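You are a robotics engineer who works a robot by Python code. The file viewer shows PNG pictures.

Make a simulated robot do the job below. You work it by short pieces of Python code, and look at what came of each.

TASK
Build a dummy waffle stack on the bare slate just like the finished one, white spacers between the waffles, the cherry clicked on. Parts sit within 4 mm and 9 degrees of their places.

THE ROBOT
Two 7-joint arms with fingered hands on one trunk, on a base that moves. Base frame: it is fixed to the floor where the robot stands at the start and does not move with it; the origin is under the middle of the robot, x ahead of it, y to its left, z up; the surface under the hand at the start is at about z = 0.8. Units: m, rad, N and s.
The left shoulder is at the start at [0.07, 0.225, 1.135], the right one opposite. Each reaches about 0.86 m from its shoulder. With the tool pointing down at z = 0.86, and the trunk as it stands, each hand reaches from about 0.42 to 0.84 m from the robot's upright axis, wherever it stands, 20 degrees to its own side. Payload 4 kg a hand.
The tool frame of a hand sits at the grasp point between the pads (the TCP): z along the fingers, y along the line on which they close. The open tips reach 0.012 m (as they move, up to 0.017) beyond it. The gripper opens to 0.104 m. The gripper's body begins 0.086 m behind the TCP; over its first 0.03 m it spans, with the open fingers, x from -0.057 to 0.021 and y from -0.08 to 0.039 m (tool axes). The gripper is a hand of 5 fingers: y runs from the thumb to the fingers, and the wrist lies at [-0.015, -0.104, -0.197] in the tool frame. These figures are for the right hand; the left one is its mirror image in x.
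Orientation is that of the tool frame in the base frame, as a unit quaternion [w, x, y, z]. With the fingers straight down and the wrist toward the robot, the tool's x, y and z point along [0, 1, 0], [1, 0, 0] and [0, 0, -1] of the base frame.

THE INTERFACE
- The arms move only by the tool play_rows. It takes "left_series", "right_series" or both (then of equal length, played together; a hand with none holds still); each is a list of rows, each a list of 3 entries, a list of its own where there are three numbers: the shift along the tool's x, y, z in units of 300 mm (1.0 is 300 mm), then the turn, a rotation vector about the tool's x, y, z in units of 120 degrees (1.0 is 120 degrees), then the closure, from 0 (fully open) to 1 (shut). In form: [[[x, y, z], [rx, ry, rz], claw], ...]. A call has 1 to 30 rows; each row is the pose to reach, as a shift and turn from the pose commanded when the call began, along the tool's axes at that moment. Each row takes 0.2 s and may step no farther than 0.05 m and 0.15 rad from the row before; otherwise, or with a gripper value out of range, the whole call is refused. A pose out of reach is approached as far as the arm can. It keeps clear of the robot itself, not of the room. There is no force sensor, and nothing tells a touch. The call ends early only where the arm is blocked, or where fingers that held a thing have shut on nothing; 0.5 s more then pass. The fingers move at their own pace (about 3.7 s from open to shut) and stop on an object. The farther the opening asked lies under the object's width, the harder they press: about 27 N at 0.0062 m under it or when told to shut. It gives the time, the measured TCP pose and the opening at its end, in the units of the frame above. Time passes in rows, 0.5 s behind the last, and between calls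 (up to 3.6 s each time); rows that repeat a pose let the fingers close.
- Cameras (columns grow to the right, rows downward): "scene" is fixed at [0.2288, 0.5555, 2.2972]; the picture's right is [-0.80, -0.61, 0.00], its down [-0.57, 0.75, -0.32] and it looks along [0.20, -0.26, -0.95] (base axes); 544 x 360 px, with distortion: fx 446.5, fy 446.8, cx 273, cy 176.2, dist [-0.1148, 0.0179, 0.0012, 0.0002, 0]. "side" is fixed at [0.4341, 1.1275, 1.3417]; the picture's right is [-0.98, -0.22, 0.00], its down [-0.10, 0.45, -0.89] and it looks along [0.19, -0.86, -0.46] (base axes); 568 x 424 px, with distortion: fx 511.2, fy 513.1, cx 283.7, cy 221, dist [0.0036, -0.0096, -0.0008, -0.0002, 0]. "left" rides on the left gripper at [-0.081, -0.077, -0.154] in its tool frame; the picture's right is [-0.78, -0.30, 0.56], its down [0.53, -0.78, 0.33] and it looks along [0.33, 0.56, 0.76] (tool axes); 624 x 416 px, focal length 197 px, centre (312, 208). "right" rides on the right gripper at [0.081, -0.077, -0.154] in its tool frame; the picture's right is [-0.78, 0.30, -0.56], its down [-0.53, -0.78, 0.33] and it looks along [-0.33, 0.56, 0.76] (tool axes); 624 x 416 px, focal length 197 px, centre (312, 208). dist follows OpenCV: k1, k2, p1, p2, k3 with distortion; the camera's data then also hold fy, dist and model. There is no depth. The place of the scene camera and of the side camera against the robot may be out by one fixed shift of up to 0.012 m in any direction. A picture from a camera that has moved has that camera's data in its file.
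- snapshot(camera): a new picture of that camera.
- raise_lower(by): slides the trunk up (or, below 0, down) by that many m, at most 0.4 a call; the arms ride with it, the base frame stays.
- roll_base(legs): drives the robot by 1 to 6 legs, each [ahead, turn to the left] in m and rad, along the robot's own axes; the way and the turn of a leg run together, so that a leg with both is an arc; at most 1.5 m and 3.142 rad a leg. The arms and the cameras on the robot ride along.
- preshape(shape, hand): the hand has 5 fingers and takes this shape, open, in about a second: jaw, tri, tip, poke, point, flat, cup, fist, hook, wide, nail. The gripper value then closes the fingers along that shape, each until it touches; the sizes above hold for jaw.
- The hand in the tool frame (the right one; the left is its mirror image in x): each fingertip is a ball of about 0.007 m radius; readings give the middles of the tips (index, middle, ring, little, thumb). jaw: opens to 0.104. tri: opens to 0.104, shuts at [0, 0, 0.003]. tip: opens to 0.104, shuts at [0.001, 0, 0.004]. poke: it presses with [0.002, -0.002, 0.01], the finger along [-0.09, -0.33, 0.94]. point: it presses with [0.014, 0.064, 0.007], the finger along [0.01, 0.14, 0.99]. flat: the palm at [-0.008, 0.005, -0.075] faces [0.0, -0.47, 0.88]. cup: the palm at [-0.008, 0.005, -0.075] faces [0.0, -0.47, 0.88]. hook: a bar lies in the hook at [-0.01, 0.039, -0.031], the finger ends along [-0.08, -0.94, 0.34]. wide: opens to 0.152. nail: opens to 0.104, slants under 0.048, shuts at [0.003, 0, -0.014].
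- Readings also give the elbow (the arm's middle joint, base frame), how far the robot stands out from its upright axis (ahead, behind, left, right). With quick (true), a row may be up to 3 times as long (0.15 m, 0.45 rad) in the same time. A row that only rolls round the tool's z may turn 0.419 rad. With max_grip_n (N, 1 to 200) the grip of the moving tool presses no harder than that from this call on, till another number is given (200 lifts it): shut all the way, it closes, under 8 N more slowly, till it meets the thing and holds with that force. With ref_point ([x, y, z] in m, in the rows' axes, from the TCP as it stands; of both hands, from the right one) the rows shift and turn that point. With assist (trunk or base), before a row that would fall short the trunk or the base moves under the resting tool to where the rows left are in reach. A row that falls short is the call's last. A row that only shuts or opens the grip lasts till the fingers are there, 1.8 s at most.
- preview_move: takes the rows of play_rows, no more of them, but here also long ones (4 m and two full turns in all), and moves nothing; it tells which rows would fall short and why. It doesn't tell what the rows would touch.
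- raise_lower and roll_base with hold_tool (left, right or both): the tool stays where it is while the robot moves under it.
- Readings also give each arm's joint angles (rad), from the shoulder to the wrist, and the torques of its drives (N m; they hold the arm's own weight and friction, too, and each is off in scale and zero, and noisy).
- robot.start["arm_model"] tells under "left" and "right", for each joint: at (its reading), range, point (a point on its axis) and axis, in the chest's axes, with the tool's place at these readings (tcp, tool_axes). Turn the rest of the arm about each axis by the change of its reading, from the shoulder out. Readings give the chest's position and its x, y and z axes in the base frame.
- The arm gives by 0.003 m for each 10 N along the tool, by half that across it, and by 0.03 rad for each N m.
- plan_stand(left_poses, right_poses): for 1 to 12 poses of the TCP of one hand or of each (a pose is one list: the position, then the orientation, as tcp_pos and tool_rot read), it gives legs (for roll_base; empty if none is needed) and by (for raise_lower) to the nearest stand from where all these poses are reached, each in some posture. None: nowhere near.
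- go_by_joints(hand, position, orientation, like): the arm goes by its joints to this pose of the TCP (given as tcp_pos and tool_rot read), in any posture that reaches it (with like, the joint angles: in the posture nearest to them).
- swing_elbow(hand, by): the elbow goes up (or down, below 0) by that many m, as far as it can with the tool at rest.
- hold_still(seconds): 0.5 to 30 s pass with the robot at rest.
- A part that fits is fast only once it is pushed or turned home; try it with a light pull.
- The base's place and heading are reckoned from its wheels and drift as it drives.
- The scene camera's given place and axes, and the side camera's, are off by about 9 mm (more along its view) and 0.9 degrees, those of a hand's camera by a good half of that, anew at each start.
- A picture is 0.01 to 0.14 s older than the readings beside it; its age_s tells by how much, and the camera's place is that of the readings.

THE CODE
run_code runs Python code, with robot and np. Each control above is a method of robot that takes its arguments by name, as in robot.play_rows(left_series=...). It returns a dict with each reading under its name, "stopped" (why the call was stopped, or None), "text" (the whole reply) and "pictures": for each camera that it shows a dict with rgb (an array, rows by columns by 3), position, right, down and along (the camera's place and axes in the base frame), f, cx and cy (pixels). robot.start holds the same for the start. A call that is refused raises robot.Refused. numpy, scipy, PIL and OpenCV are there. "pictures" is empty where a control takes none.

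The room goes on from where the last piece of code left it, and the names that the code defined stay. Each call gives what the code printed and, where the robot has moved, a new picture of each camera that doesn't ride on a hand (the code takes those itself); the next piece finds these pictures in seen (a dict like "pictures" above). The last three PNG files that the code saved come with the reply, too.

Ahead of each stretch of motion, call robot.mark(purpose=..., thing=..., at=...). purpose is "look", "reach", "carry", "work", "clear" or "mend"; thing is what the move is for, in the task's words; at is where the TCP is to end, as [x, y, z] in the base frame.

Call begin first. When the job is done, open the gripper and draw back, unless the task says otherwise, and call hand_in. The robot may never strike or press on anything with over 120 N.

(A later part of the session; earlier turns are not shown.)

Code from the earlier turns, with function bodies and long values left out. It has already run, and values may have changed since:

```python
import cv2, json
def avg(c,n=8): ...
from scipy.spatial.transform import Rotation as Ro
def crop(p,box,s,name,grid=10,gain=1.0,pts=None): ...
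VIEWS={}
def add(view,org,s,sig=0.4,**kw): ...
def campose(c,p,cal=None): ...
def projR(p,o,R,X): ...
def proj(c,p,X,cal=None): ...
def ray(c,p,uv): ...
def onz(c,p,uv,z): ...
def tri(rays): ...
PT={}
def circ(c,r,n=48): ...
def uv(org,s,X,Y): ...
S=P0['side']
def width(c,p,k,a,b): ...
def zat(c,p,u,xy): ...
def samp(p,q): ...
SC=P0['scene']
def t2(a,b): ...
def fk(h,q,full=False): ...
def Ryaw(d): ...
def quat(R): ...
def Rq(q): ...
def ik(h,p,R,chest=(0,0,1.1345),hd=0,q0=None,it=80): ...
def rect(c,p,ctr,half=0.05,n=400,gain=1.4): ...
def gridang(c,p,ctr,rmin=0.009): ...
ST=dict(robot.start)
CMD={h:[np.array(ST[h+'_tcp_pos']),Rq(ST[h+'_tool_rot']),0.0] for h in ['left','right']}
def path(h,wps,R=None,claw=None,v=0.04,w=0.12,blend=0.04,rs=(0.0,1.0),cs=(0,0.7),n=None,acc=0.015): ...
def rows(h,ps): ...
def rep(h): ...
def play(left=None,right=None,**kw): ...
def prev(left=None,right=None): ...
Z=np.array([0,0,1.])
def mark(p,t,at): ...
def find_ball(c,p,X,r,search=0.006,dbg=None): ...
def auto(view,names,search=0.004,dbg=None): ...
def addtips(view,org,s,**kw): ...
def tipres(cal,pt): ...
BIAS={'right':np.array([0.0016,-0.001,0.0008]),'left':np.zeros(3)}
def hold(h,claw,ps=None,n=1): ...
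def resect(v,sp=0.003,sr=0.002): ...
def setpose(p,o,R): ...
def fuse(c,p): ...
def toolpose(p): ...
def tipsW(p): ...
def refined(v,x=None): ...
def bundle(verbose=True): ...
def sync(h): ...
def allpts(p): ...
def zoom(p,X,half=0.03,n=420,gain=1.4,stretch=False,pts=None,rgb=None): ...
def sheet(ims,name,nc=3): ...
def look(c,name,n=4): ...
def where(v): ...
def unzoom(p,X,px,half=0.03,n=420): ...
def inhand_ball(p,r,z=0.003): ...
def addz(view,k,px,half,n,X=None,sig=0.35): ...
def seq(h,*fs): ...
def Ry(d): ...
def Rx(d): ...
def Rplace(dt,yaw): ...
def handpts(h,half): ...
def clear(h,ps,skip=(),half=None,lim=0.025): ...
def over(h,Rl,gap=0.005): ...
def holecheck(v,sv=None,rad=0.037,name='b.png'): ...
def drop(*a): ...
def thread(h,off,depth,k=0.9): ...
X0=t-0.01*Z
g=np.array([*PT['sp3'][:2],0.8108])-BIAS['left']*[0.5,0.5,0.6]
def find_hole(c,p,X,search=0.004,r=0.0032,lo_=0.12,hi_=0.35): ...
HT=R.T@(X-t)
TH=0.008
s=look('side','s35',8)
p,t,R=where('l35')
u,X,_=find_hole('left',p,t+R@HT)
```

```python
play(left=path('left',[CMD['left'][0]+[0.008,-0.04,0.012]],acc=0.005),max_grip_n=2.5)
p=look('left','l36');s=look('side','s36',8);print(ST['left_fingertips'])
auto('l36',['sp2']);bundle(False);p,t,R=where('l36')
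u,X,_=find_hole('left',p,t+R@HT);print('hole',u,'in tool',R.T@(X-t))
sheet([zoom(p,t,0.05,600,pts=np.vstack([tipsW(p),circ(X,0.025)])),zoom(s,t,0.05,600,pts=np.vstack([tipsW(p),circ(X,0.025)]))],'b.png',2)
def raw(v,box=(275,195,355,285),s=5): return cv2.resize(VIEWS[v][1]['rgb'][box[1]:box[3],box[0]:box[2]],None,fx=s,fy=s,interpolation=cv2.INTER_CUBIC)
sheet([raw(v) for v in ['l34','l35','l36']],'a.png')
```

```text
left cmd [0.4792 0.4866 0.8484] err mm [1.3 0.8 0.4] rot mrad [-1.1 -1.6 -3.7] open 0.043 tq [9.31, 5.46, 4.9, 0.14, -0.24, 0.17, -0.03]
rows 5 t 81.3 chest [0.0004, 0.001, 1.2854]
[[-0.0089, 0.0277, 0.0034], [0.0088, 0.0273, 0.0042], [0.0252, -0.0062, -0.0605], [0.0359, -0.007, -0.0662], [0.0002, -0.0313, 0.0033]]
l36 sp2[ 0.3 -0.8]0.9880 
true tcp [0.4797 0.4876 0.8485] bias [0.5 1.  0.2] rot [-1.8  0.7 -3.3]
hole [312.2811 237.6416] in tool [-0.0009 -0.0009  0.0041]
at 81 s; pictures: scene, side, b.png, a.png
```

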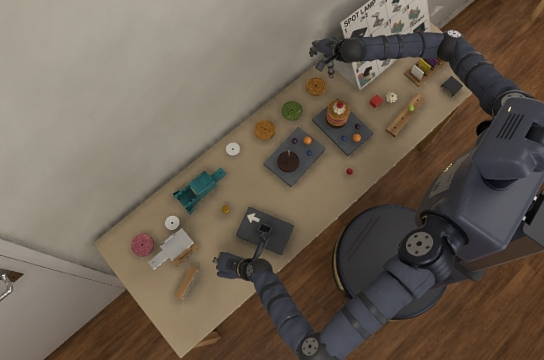

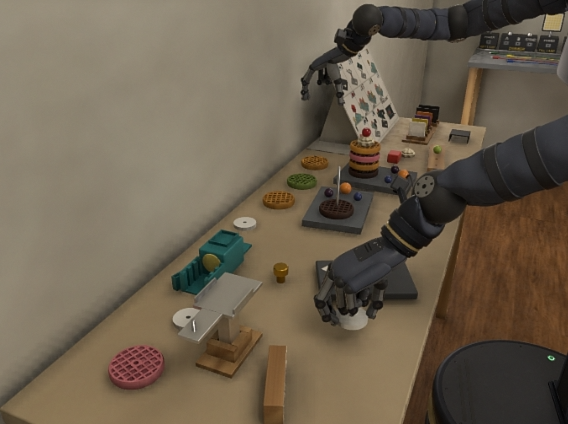

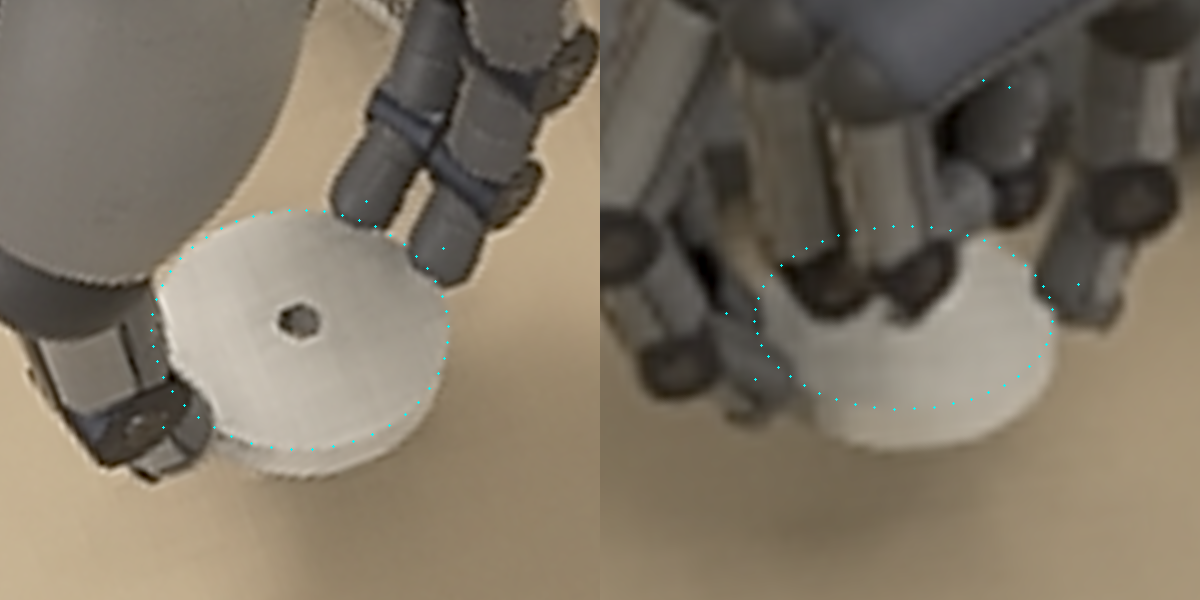

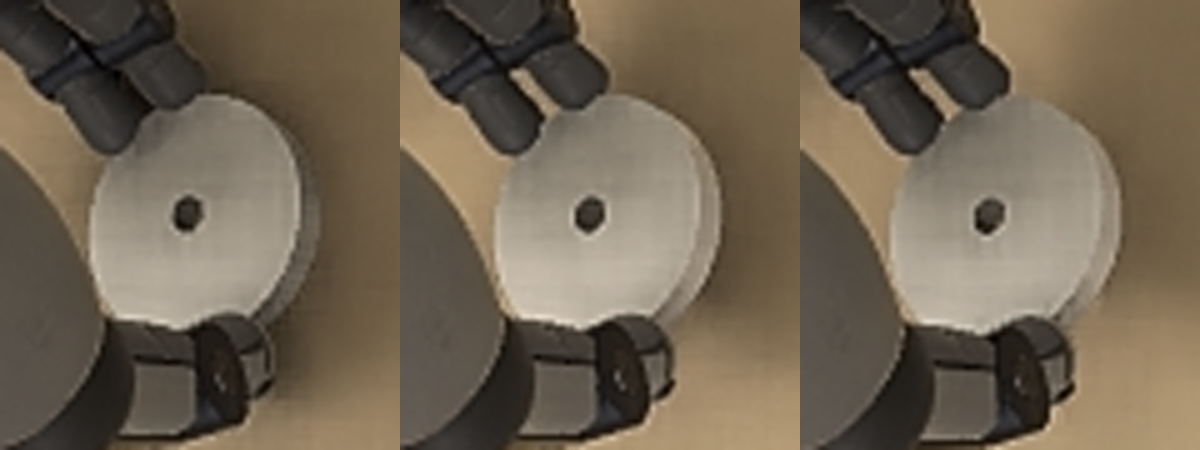

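```python
from scipy.optimize import minimize
def discpts(C,Rn,r,th,o):
    a=np.linspace(0,2*np.pi,72,endpoint=False);rad=np.cos(a)[:,None]*Rn[:,0]+np.sin(a)[:,None]*Rn[:,1]
    top=C+r*rad;bot=top+th*Rn[:,2];v=o-bot;v=v-np.outer(v@Rn[:,2],Rn[:,2]);m=(v*rad).sum(1)/np.linalg.norm(v,axis=1)>0.15
    return np.vstack([top,bot[m]]),np.vstack([rad,rad[m]])
def fitdisc(p,others,r,th,z0,sz=0.001):
    t,R=toolpose(p);h=p['h'];u,X,_=find_hole(h,p,t+R@[0,0,z0]);o,d=ray(h,p,u)
    def pose(x): return X+d*x[0]/1000/(d@R[:,2]),R@Ro.from_rotvec(np.radians([x[1],x[2],0])).as_matrix()
    ims=[cv2.resize(q['rgb'].astype(np.float32),None,fx=4,fy=4,interpolation=cv2.INTER_CUBIC) for q in [p]+others]
    def cost(x):
        C,Rn=pose(x);sc=0
        for j,(q,im) in enumerate(zip([p]+others,ims)):
            W,rad=discpts(C,Rn,r,th,campose(q['h'],q)[0]);a=proj(q['h'],q,W);tg=proj(q['h'],q,W+1e-4*np.cross(Rn[:,2],rad))-a
            nn=np.stack([tg[:,1],-tg[:,0]],1);nn/=np.linalg.norm(nn,axis=1)[:,None]
            f=lambda z:cv2.remap(im,(z[:,0:1]*4+1.5).astype(np.float32),(z[:,1:2]*4+1.5).astype(np.float32),1)[:,0]
            sc+=(np.linalg.norm(f(a+0.6*nn)-f(a-0.6*nn),axis=1)**0.6).mean()
        return -sc+0.05*(x[0]/1000/sz)**2
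    best=min((minimize(cost,x0,method='Nelder-Mead',options=dict(initial_simplex=np.vstack([x0,x0+np.diag([0.7,2,2])]),xatol=0.03,fatol=1e-3)) for x0 in np.array([[0,0,0.],[0.5,0,-5],[0.5,0,5]])),key=lambda s:s.fun)
    C,Rn=pose(best.x);print('disc dz,tilt',best.x,'top in tool',R.T@(C-t),'px',u)
    sheet([zoom(q,C,r*1.9,600,pts=discpts(C,Rn,r,th,campose(q['h'],q)[0])[0]) for q in [p]+others],'c.png',2)
    return R.T@(C-t),R.T@Rn
HT,RT=fitdisc(p,[s],0.025,0.008,0.0043)
def over(Rl,gap=0.005): return PT['pt']+gap*Z-Rl@(HT+TH*RT[:,2])
def holecheck(v,sv=None,rad=0.037,name='b.png'):
    p,t,R=where(v);h=p['h'];u,X,_=find_hole(h,p,t+R@HT)
    off=X+R@RT[:,2]*TH-PT['pt'];print('hole px',u,'in tool',R.T@(X-t),'bottom - pin top',np.round(off*1000,1))
    pts=lambda q:np.vstack([discpts(X,R@RT,rad,TH,campose(q['h'],q)[0])[0][::2],X,PT['pt'],PT['pb'],(PT['pt']+PT['pb'])/2])
    sheet([zoom(q,t-0.01*Z,0.06,600,pts=pts(q)) for q in [p]+([VIEWS[sv][1]] if sv else [])],name,2)
    return off
c=CMD['left'][0];Rl=Ryaw(0)@RT.T;g=over(Rl)-[0.001,0,0.0005]
ps=path('left',[[0.50,0.40,0.91],[0.548,0.16,0.962],g+0.015*Z,g],Rl,blend=0.04,acc=0.012,v=0.04,rs=(0.1,0.8));clear('left',ps,half=0.022)
play(left=ps)
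p=look('left','l37');s=look('side','s37',8);print(ST['left_fingertips'])
LM=['blue','orange','purple','g1','gr','g2']
auto('l37',LM);bundle(['pt']);off=holecheck('l37','s37',0.025)
```

```text
disc dz,tilt [ 0.2395 -0.4669  1.0838] top in tool [-0.0007 -0.0007  0.0045] px [312.2805 237.6406]
near: {'pin': (0.0223, 14, 2)}
left cmd [0.5541 0.0908 0.9445] err mm [1.7 0.4 0.3] rot mrad [ 2.  -2.5  1.4] open 0.043 tq [15.62, -0.01, 5.79, 1.63, -0.7, 0.3, 0.04]
rows 14 t 84.5 chest [0.0003, 0.0012, 1.2855]
[[-0.0089, 0.0277, 0.0034], [0.0088, 0.0273, 0.0042], [0.0252, -0.0062, -0.0605], [0.0359, -0.007, -0.0662], [0.0002, -0.0313, 0.0033]]
l37 blue[-0.  -0.3]0.0093 orange[ 0.2 -0.6]0.0142 purple[-0.  -0.5]0.0103 g1[-0.2 -0.4]0.9278 gr[ 0.  -0.8]1.0000 g2[ 0.1 -1. ]0.8470 
left [ 2.1  7.3 -5.   0.4  3.4 -2.3] [0.4 0.3 0.5 1.1 1.  0.8]
right [  5.2  -1.1   0.6 -10.8   0.6 -10.8] [0.4 0.3 0.6 1.  1.2 0.8]
pt [0.5544 0.09   0.9275] [0.5 0.3 0.6]
rms 0.33567721732057526
true tcp [0.5547 0.0918 0.9442] bias [ 0.6  1.  -0.4] rot [ 1.2 -1.9  0.8]
hole px [312.2764 237.522 ] in tool [-0.0007 -0.0006  0.0045] bottom - pin top [-0.3  1.   4.1]
at 85 s; pictures: scene, side, c.png, b.png
```

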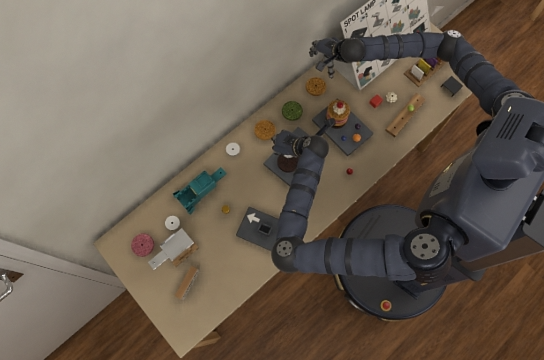

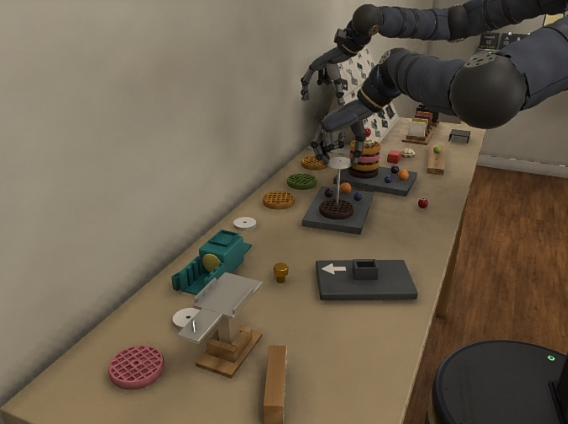

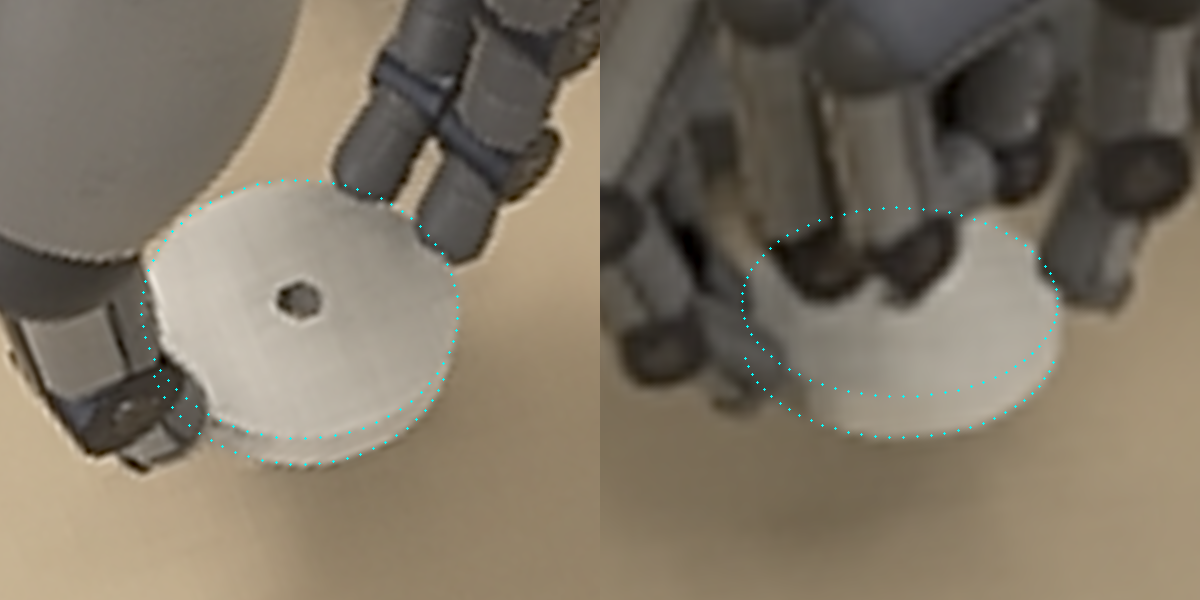

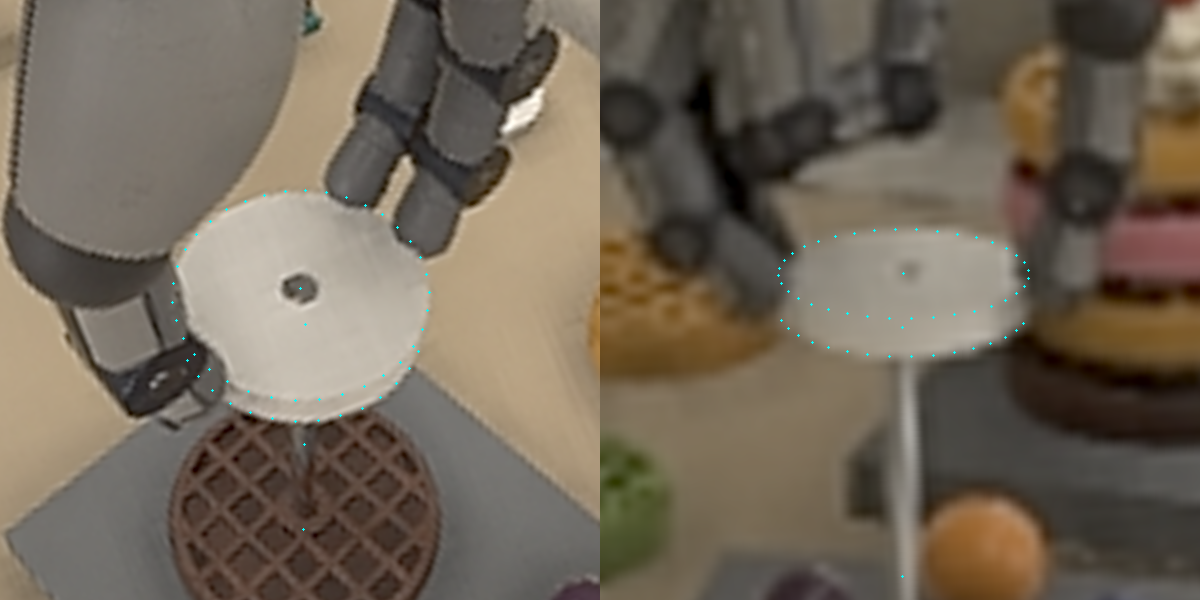

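```python
thread('left',off,0.007)
p=look('left','l38');s=look('side','s38',8)
auto('l38',LM);bundle(False);off=holecheck('l38','s38',0.025)
```

```text
left cmd [0.5544 0.0899 0.9334] err mm [1.4 1.5 0.2] rot mrad [-0.9 -5.3  0.1] open 0.043 tq [15.79, -0.24, 5.36, 1.6, -0.69, 0.28, 0.03]
rows 4 t 85.6 chest [0.0004, 0.0009, 1.2854]
l38 blue[-0.7  0.1]0.0093 orange[-0.6  0.1]0.0142 purple[-0.7  0.1]0.0102 g1[-0.4  0.2]0.8179 gr[-0.5  0.2]1.0000 g2[-1.   0.7]0.8797 
true tcp [0.555  0.0909 0.9338] bias [0.6 1.  0.3] rot [-0.7 -2.7 -1. ]
hole px [312.3384 237.5166] in tool [-0.0008 -0.0006  0.0045] bottom - pin top [-0.1 -0.  -6.3]
at 86 s; pictures: scene, side, b.png
```

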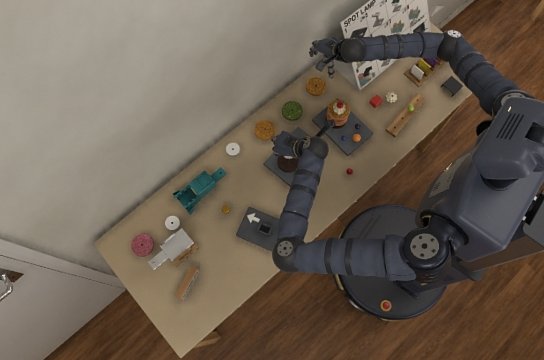

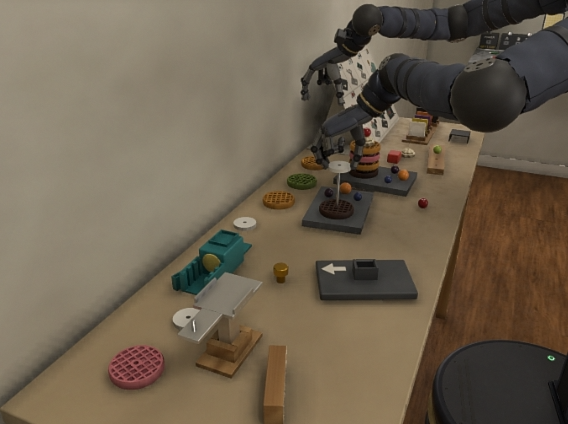

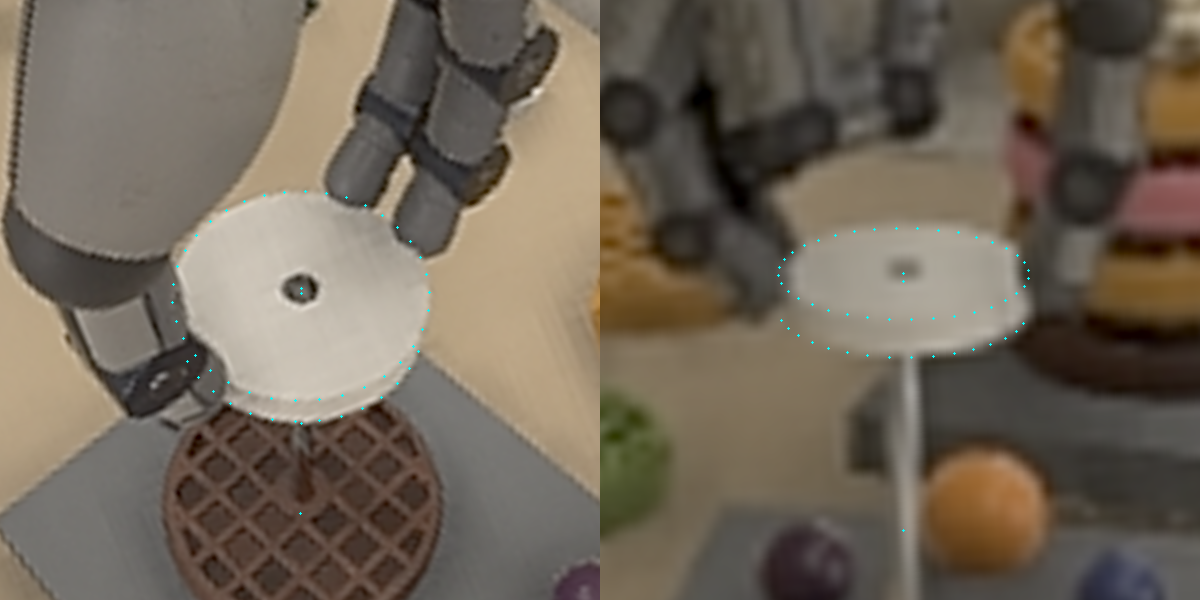

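```python
c=CMD['left'][0];e=np.array([c[0],c[1],0.854])
play(left=path('left',[e],acc=0.005,v=0.015))
mark('clear','white spacer',e)
play(left=hold('left',0.44))
p=look('left','l39');s=look('side','s39',8)
auto('l39',LM[:5]);bundle(False);pr,t,R=where('l39')
X=PT['pb']+0.022*Z;pts=circ(X,0.025)
sheet([zoom(pr,X,0.07,600,pts=pts),zoom(s,X,0.07,600,pts=pts)],'b.png',2)
for ch,hd in [((0.18,0,1.285),0),((0.21,0,1.285),0),((0.24,0,1.285),0),((0.18,0,1.2),0),((0.21,0.02,1.285),0.2),((0.21,-0.02,1.285),-0.2)]:
    print(ch,hd,[''.join('#' if ik('left',X_,Ryaw(y),ch,hd)[1]<1e-3 else '.' for y in range(-45,91,15)) for X_ in [PT['pink'],PT['sp2'],PT['pt']+0.04*Z,PT['sp1']]])
g=np.array([*PT['g2'][:2],0.845])
pr_=path('right',[g+0.06*Z,g],Ryaw(-20),0.1,acc=0.008);clear('right',pr_+[[g-0.033*Z,Ryaw(-20),0.1]])
pl=path('left',[e+[0,0.008,0.07],[0.535,0.22,0.965],[0.50,0.39,0.975]],Ryaw(30),0.42,rs=(0.35,1),blend=0.06,acc=0.012);clear('left',pl)
prev(left=pl,right=pr_)
```

```text
left cmd [0.5544 0.0899 0.854 ] err mm [ 1.4  0.1 -1.2] rot mrad [-0.9 -2.5  0. ] open 0.043 tq [14.93, -0.83, 4.93, 2.55, -0.49, 0.44, -0.02]
rows 8 t 87.6 chest [0.0003, 0.001, 1.2854]
left cmd [0.5544 0.0899 0.854 ] err mm [ 1.3 -0.4 -1.1] rot mrad [ 0.5 -3.9  0. ] open 0.0583 tq [15.9, 0.15, 4.92, 2.04, -0.56, 0.26, 0.04]
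rows 1 t 89.1 chest [0.0003, 0.0008, 1.2854]
l39 blue[-0.3 -0. ]0.0093 orange[-0.1 -0.2]0.0142 purple[-0.2 -0.4]0.0104 g1[-0.2  0. ]0.9081 gr[-0.1 -0. ]0.8513 
true tcp [0.5555 0.0894 0.853 ] bias [ 1.1 -0.5 -1. ] rot [ 0.3 -3.1 -0.6]
(0.18, 0, 1.285) 0 ['....#####.', '##########', '########..', '##########']
(0.21, 0, 1.285) 0 ['...#######', '##########', '#...###...', '##########']
(0.24, 0, 1.285) 0 ['..########', '##########', '.....#....', '##########']
(0.18, 0, 1.2) 0 ['..########', '##########', '#...######', '##########']
(0.21, 0.02, 1.285) 0.2 ['...######.', '##########', '########..', '##########']
(0.21, -0.02, 1.285) -0.2 ['...#######', '##########', '..........', '##########']
near: {'wall': (0.0108, 18, 5)}
near: {'pin': (0.0151, 0, 13)}
12 every row is in reach
left fingertips at the last pose, as now bent (base frame): [[0.537, 0.401, 0.971], [0.527, 0.416, 0.971], [0.481, 0.408, 1.031], [0.475, 0.418, 1.037], [0.467, 0.371, 0.972]]
right fingertips at the last pose, as now bent (base frame): [[0.709, -0.234, 0.842], [0.703, -0.251, 0.842], [0.643, -0.245, 0.902], [0.637, -0.256, 0.908], [0.609, -0.207, 0.843]]
at 89 s; pictures: scene, side, b.png
```

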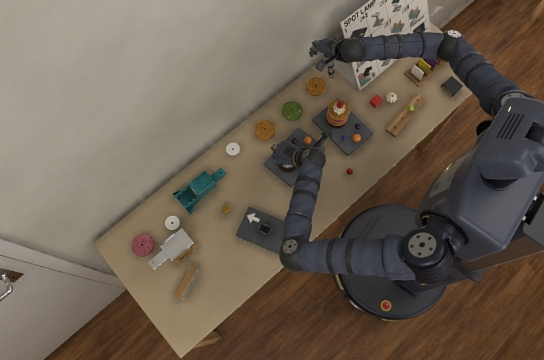

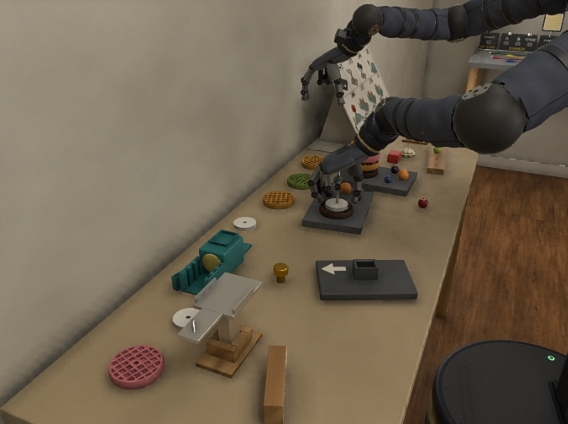

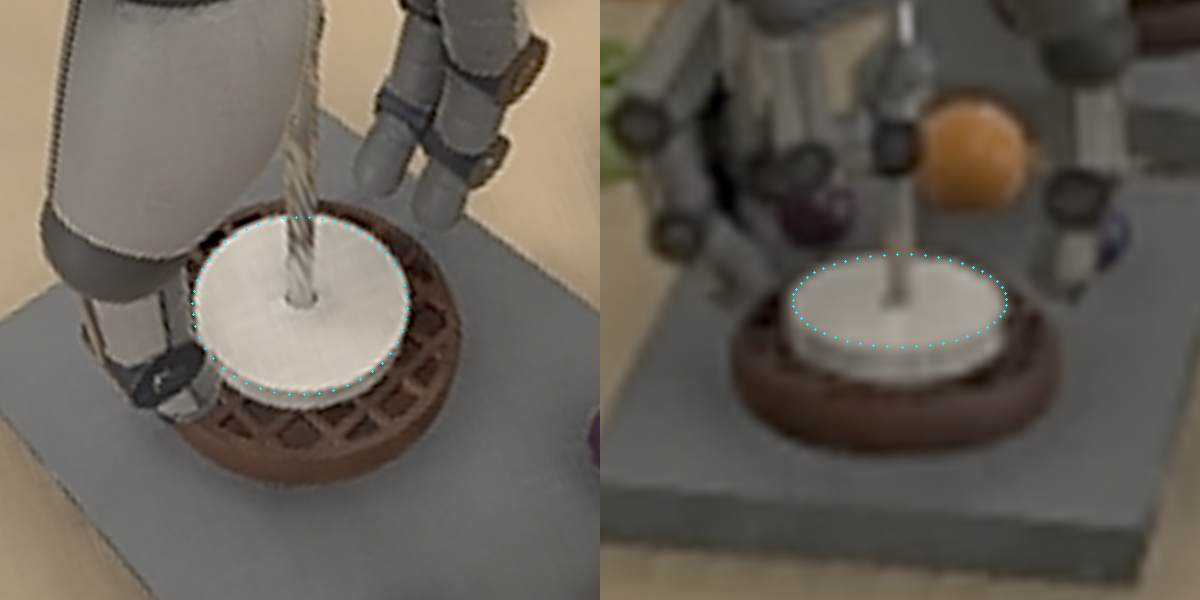

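```python
pr_=path('right',[g+0.06*Z,g],Ryaw(-20),0.15,acc=0.008)
mark('reach','golden waffle',g)
play(left=pl,right=pr_)
p=look('right','r40');s=look('side','s40',8);print(ST['right_fingertips'])
auto('r40',['g2','gr','g1']);bundle(['g2']);p,t,R=where('r40');print(gridang('right',p,PT['g2']))
crop(p,(0,0,624,416),2,'a.png',20,1.3,pts=allpts(p))
crop(s,(270,70,420,200),7,'b.png',10,1.4)
```

```text
left cmd [0.5   0.39  0.975] err mm [ 0.2 -0.2  4.1] rot mrad [-2.  -3.5  2.7] open 0.0592 tq [10.93, 2.45, 5.34, 1.02, -0.68, 0.1, 0.04]
right cmd [ 0.6591 -0.2236  0.845 ] err mm [-0.9 -2.   0.4] rot mrad [ 1.1 -1.6 -0.8] open 0.0882 tq [16.22, 1.04, 5.75, 3.81, -0.74, 0.42, -0.18]
rows 12 t 92.0 chest [0.0001, 0.0011, 1.2851]
[[0.0094, 0.051, 0.0039], [-0.0089, 0.0506, 0.0041], [-0.0242, -0.0063, -0.0563], [-0.0358, -0.0086, -0.0618], [-0.0003, -0.0516, 0.0031]]
r40 g2[0.2 1.2]0.9494 gr[-0.3  1.7]1.0000 
left [ 2.1  7.4 -5.1  0.6  3.6 -2.2] [0.4 0.3 0.5 1.1 1.  0.8]
right [  5.1  -1.2   0.5 -10.9   0.5 -10.7] [0.3 0.3 0.6 0.9 1.2 0.8]
g2 [ 0.6589 -0.2236  0.814 ] [0.5 0.5 0.6]
rms 0.33282092272648844
true tcp [ 0.6589 -0.2253  0.8452] bias [-0.2 -1.7  0.2] rot [ 1.8 -0.1 -1. ]
(np.float64(-36.0), np.float64(0.011000000000000001))
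at 92 s; pictures: scene, side, a.png, b.png
```

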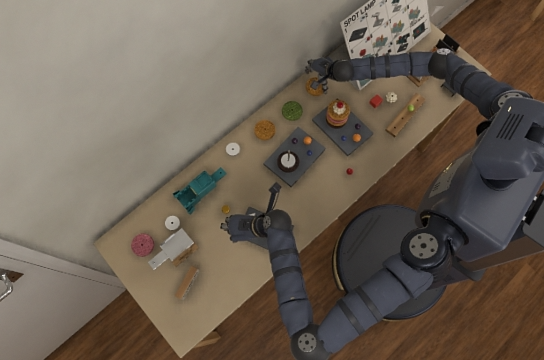

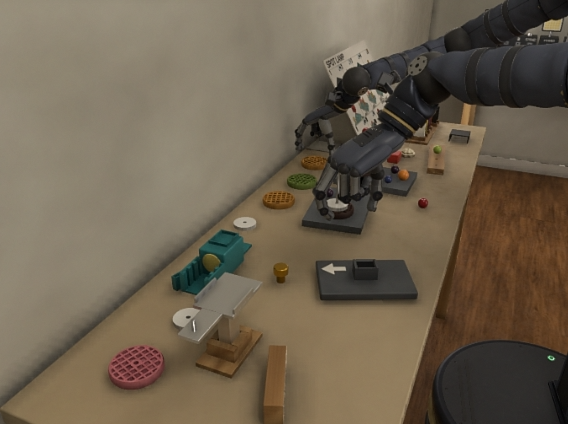

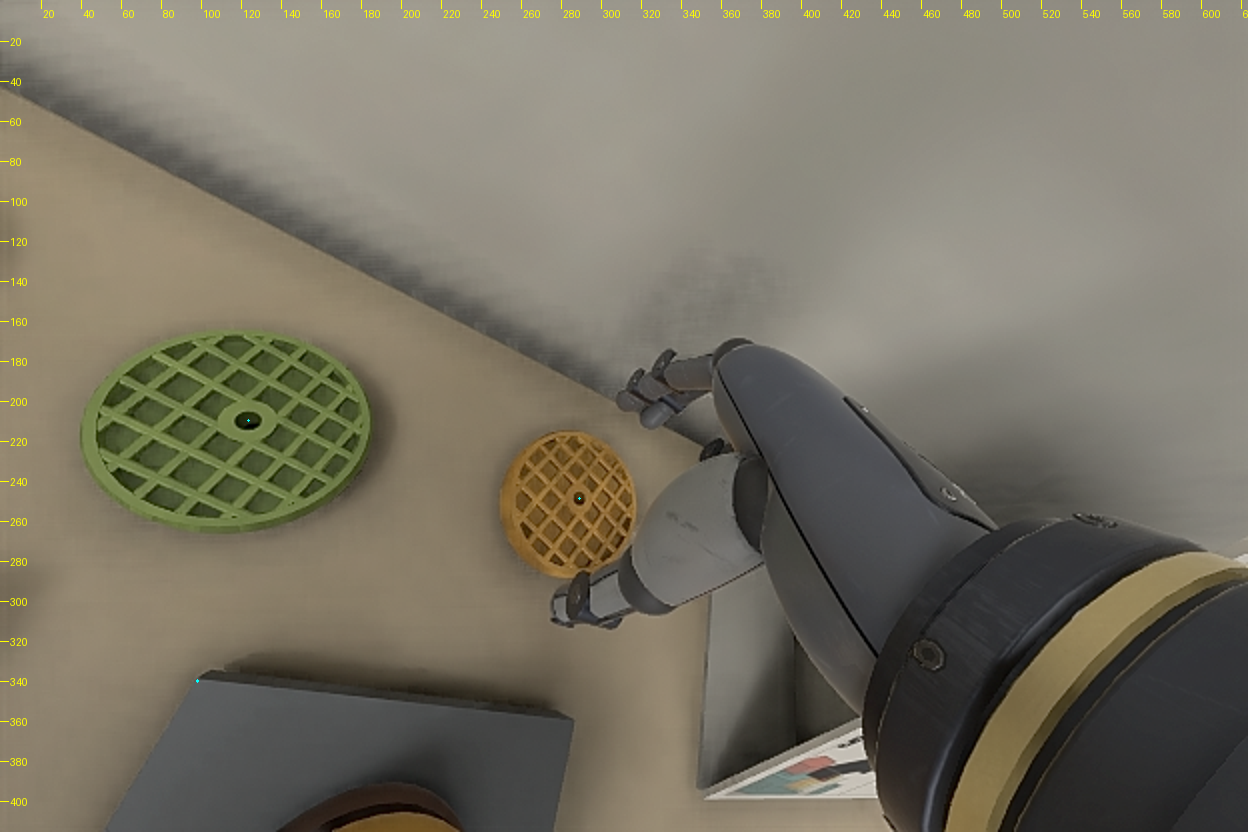

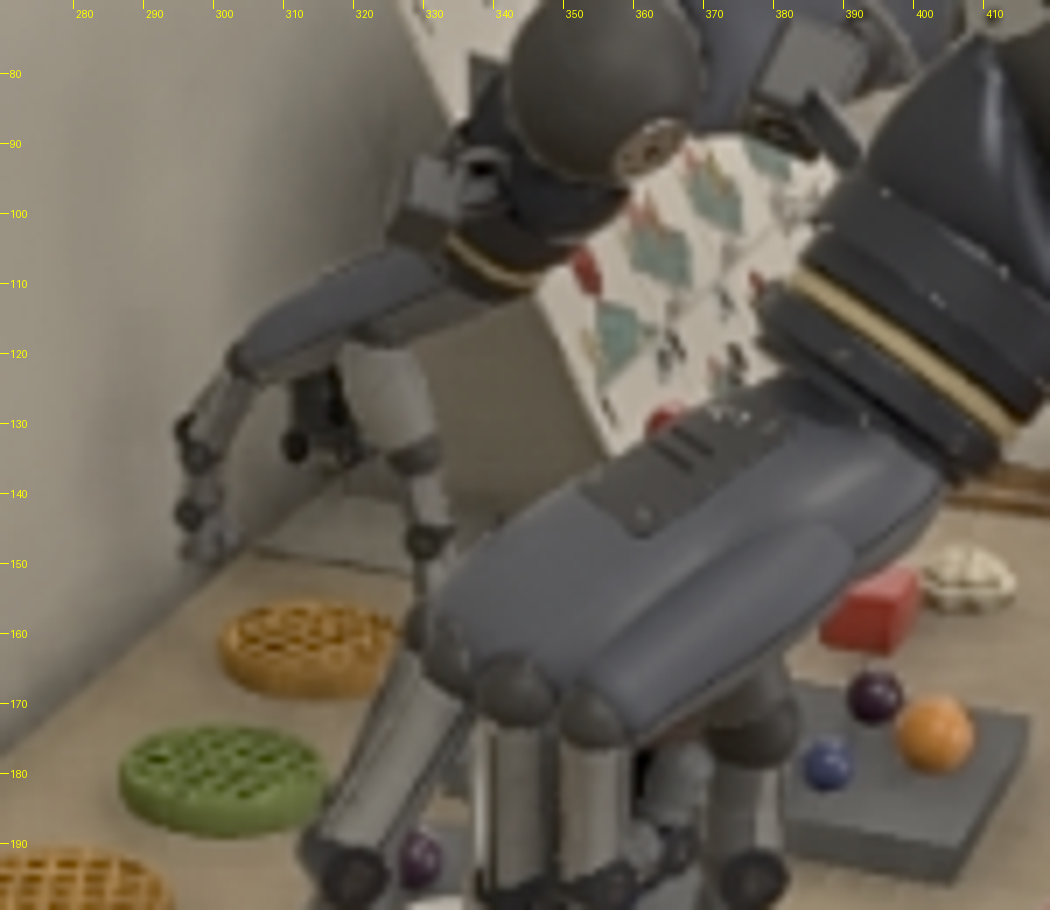

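```python
g=np.array([*PT['g2'][:2],0.8128])-BIAS['right']*[0.7,0.7,0.5]
mark('reach','golden waffle',g)
play(right=hold('right',1.0,path('right',[g],acc=0.007)),max_grip_n=5)
p=look('right','r41');print(ST['right_fingertips'])
auto('r41',['gr']);bundle(False);p,t,R=where('r41')
u,X,_=find_hole('right',p,PT['g2']);print('hole',u,X-PT['g2'],'in tool',R.T@(X-t))
HT=R.T@(X-t);TH=0.014;RT=np.eye(3)
sheet([zoom(p,t,0.06,600,pts=np.vstack([tipsW(p),circ(X,0.037)]))],'b.png',1)
c=CMD['right'][0];Rl=Ryaw(12);g=over(Rl)+[0.001,0.001,0]
ps=path('right',[[c[0]-0.002,c[1]+0.005,0.93],[0.63,-0.05,0.97],g+0.02*Z,g],Rl,blend=0.05,acc=0.01,v=0.038,rs=(0.45,0.9));clear('right',ps,half=0.036);prev(right=ps)
```

```text
right cmd [ 0.659  -0.2224  0.8127] err mm [-0.9 -1.5  0.6] rot mrad [ 1.1 -1.6 -0.8] open 0.0718 tq [15.96, 0.69, 5.32, 3.86, -0.71, 0.44, -0.18]
rows 5 t 94.5 chest [0.0004, 0.0009, 1.2851]
[[0.0091, 0.041, 0.0033], [-0.0096, 0.0412, 0.0038], [-0.0231, -0.0073, -0.0598], [-0.0362, -0.0073, -0.0663], [-0.0006, -0.0459, 0.0029]]
r41 gr[1.2 1.2]1.0000 
true tcp [ 0.6583 -0.2231  0.8129] bias [-0.7 -0.7  0.3] rot [ 1.8 -0.8 -1.6]
hole [306.6416 245.6783] [-0.0025  0.0007  0.    ] in tool [-0.0006 -0.002  -0.0011]
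near: {'wall': (0.0159, 0, 5)}
15 every row is in reach
right fingertips at the last pose, as now bent (base frame): [[0.595, 0.108, 0.942], [0.599, 0.09, 0.942], [0.555, 0.066, 1.006], [0.556, 0.054, 1.012], [0.512, 0.081, 0.943]]
at 94 s; pictures: scene, side, b.png
```

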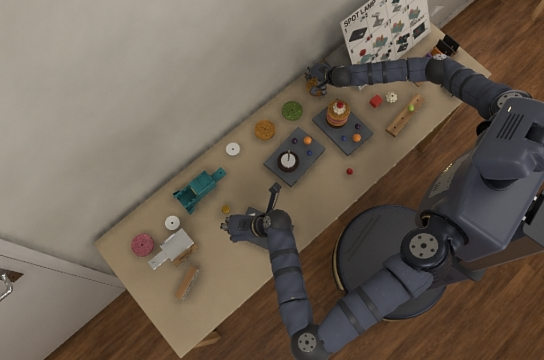

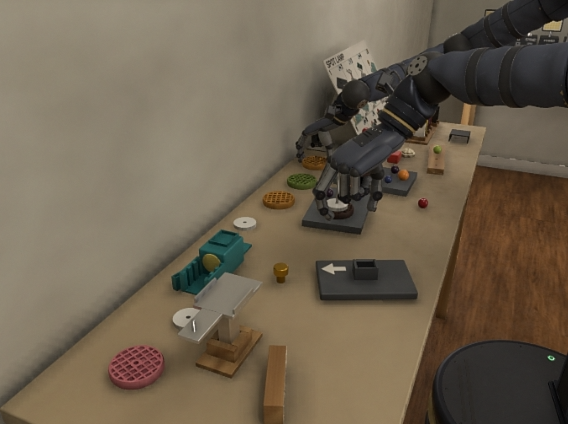

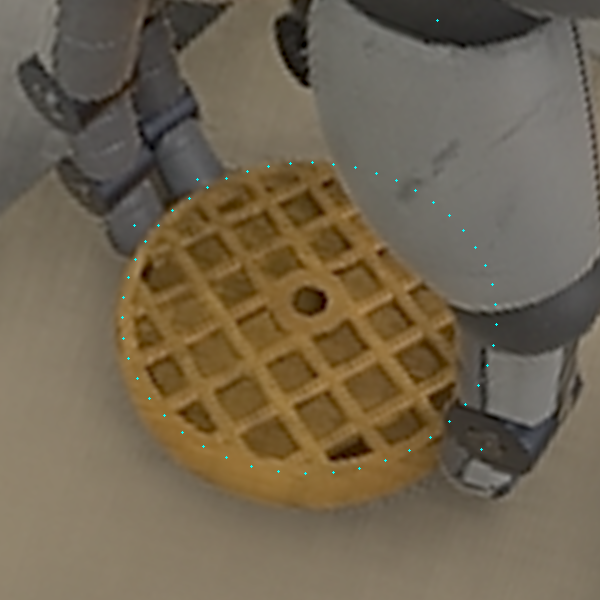

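```python
mark('carry','golden waffle',[*PT['pb'][:2],0.854])
play(right=ps)
p=look('right','r42');l=look('left','l42');print(ST['right_fingertips'])
crop(p,(0,0,624,416),2,'a.png',20,1.3,pts=allpts(p))
crop(l,(0,0,624,416),2,'b.png',20,1.3,pts=allpts(l))
```

```text
right cmd [0.5571 0.0921 0.9456] err mm [ 2.6 -1.9 -1.5] rot mrad [ 4.4 -1.  -1.2] open 0.0735 tq [15.71, -4.2, 6.13, 4.4, -0.9, 0.6, -0.14]
rows 15 t 97.9 chest [0.0006, 0.0009, 1.2852]
[[0.0091, 0.041, 0.0033], [-0.0096, 0.0412, 0.0038], [-0.0251, -0.0054, -0.0644], [-0.0368, -0.0063, -0.0694], [-0.0006, -0.0459, 0.0029]]
at 98 s; pictures: scene, side, a.png, b.png
```

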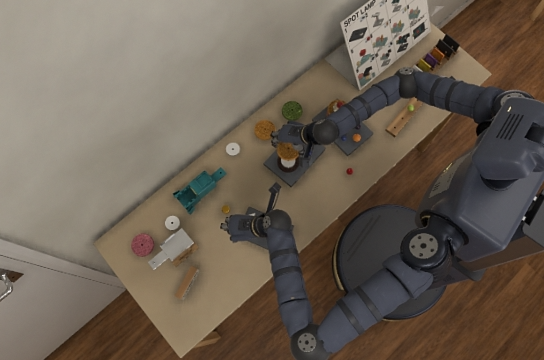

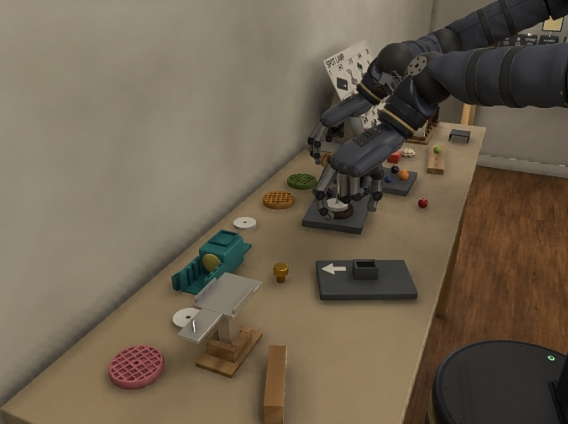

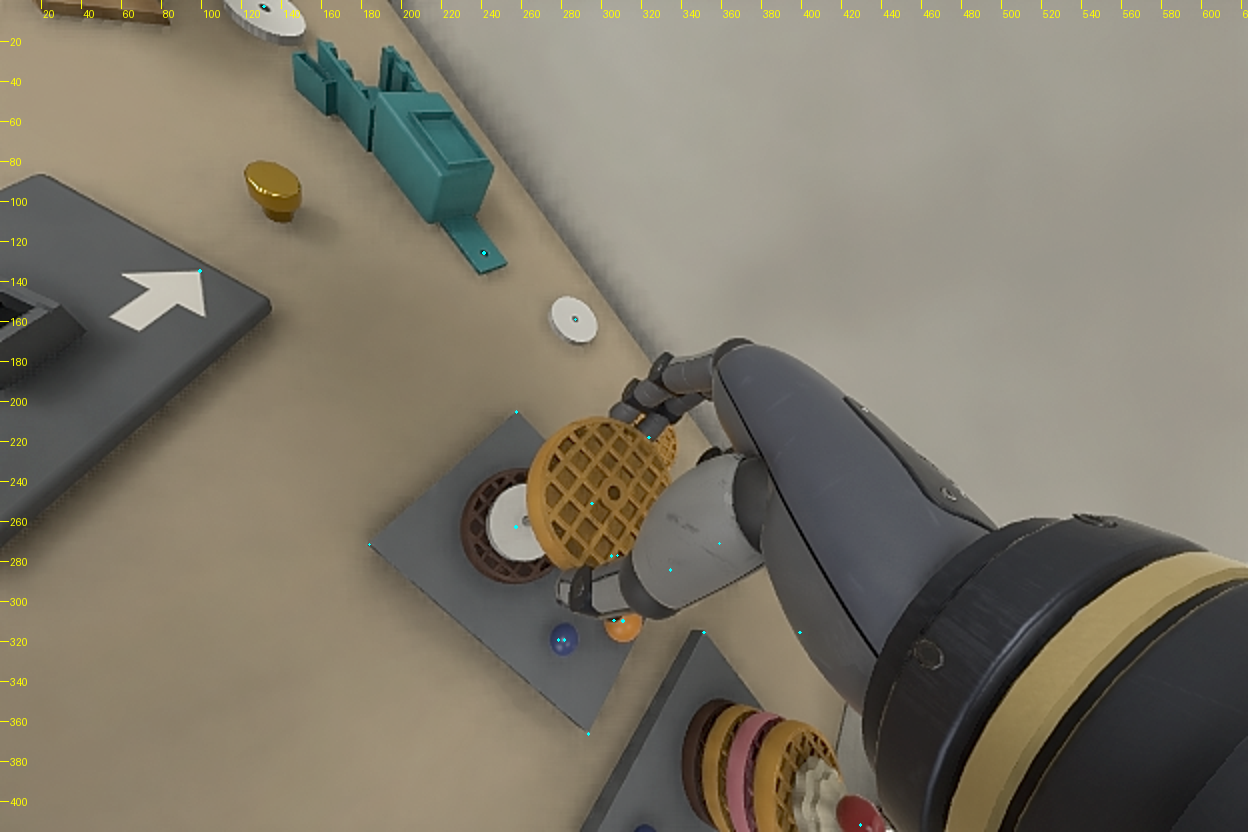

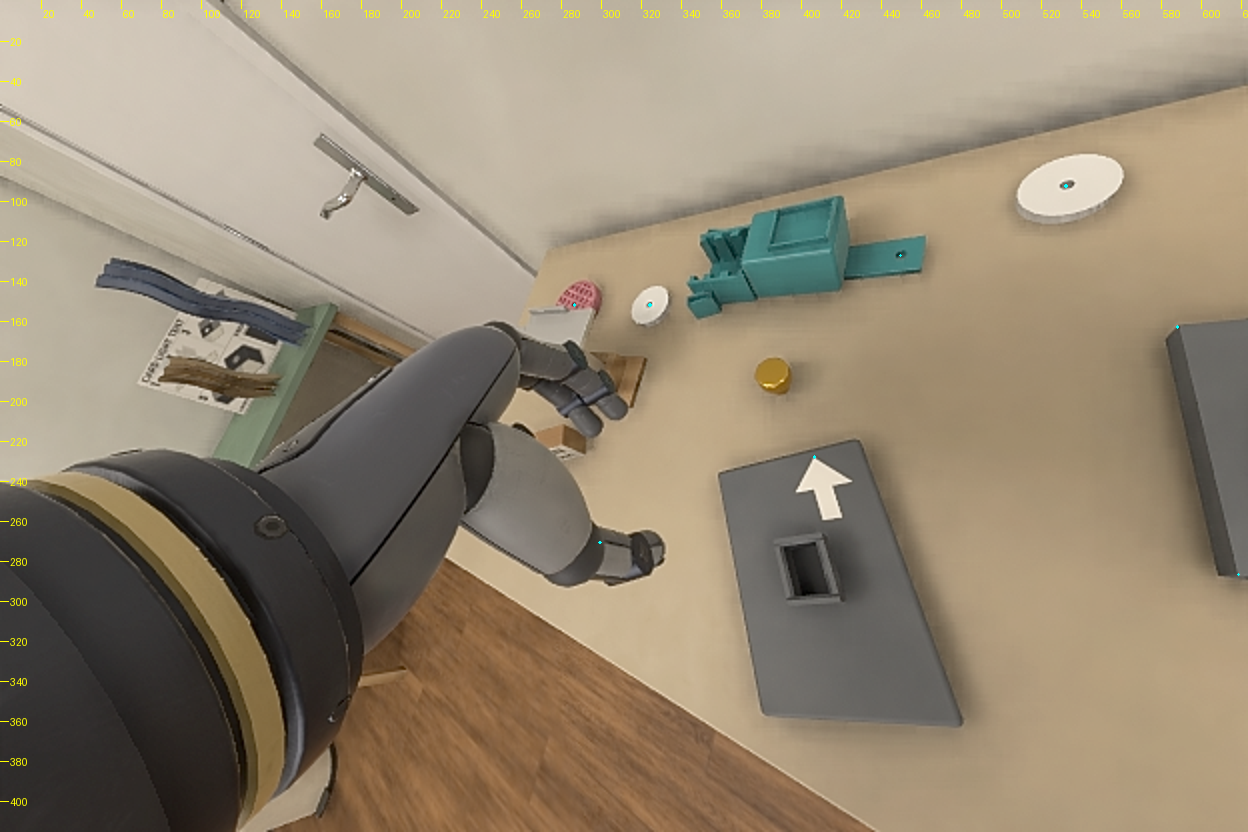

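```python
auto('r42',['sp1','blue','lamp']);add('r42',(0,0),2,0.6,arrow=(200,271),c1=(516,410),c4=(369,544),c3=(588,732))
auto('l42',['sp1','sp2','lamp']);add('l42',(0,0),2,0.6,arrow=(814,456));auto('r15',['lamp']);auto('r9',['lamp'])
bundle(['pt','lamp','sp1','sp2']);off=holecheck('r42')
p=refined('r42');X=PT['pb']+0.022*Z
sheet([zoom(p,X,0.045,500,pts=np.vstack([circ(X,0.025),circ(X,0.0035,12),circ(X-0.008*Z,0.037)]))]+[zoom(p,PT[k],0.015,500,pts=PT[k]) for k in ['c1','c4','c3','blue','arrow']],'a.png')
fitdisc(p,[],0.037,0.014,HT[2])
```

```text
r42 sp1[-0.1 -0. ]0.8791 blue[-0.1 -0.6]0.0095 lamp[0.2 0.1]1.0000 
l42 sp1[ 0.7 -0.6]0.8659 sp2[-0.3 -0.3]0.9407 lamp[ 0.2 -0.6]0.8864 
r15 lamp[0.3 1.3]0.8057 
r9 lamp[0.3 1.2]0.9106 
left [ 2.1  7.4 -5.   0.5  3.6 -2.1] [0.3 0.3 0.5 1.1 0.9 0.8]
right [  5.2  -1.3   0.4 -11.2   0.4 -10.6] [0.3 0.3 0.5 0.9 1.1 0.8]
lamp [0.7249 0.2634 0.806 ] [0.9 0.5 0.9]
pt [0.5543 0.0901 0.9276] [0.5 0.3 0.5]
sp1 [0.7469 0.1667 0.8082] [0.7 0.4 0.6]
sp2 [0.7413 0.505  0.8082] [0.8 0.5 0.6]
rms 0.33350437625325186
true tcp [0.5592 0.0905 0.9445] bias [ 2.  -1.6 -1.1] rot [ 3.3 -1.1 -2.3]
hole px [306.6204 246.    ] in tool [-0.0007 -0.0023 -0.0011] bottom - pin top [ 2.7 -0.7  4. ]
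disc dz,tilt [-2.4921 -0.1965  1.899 ] top in tool [ 0.0006 -0.0035 -0.0036] px [306.6207 246.0004]
at 98 s; pictures: b.png, a.png, c.png
```

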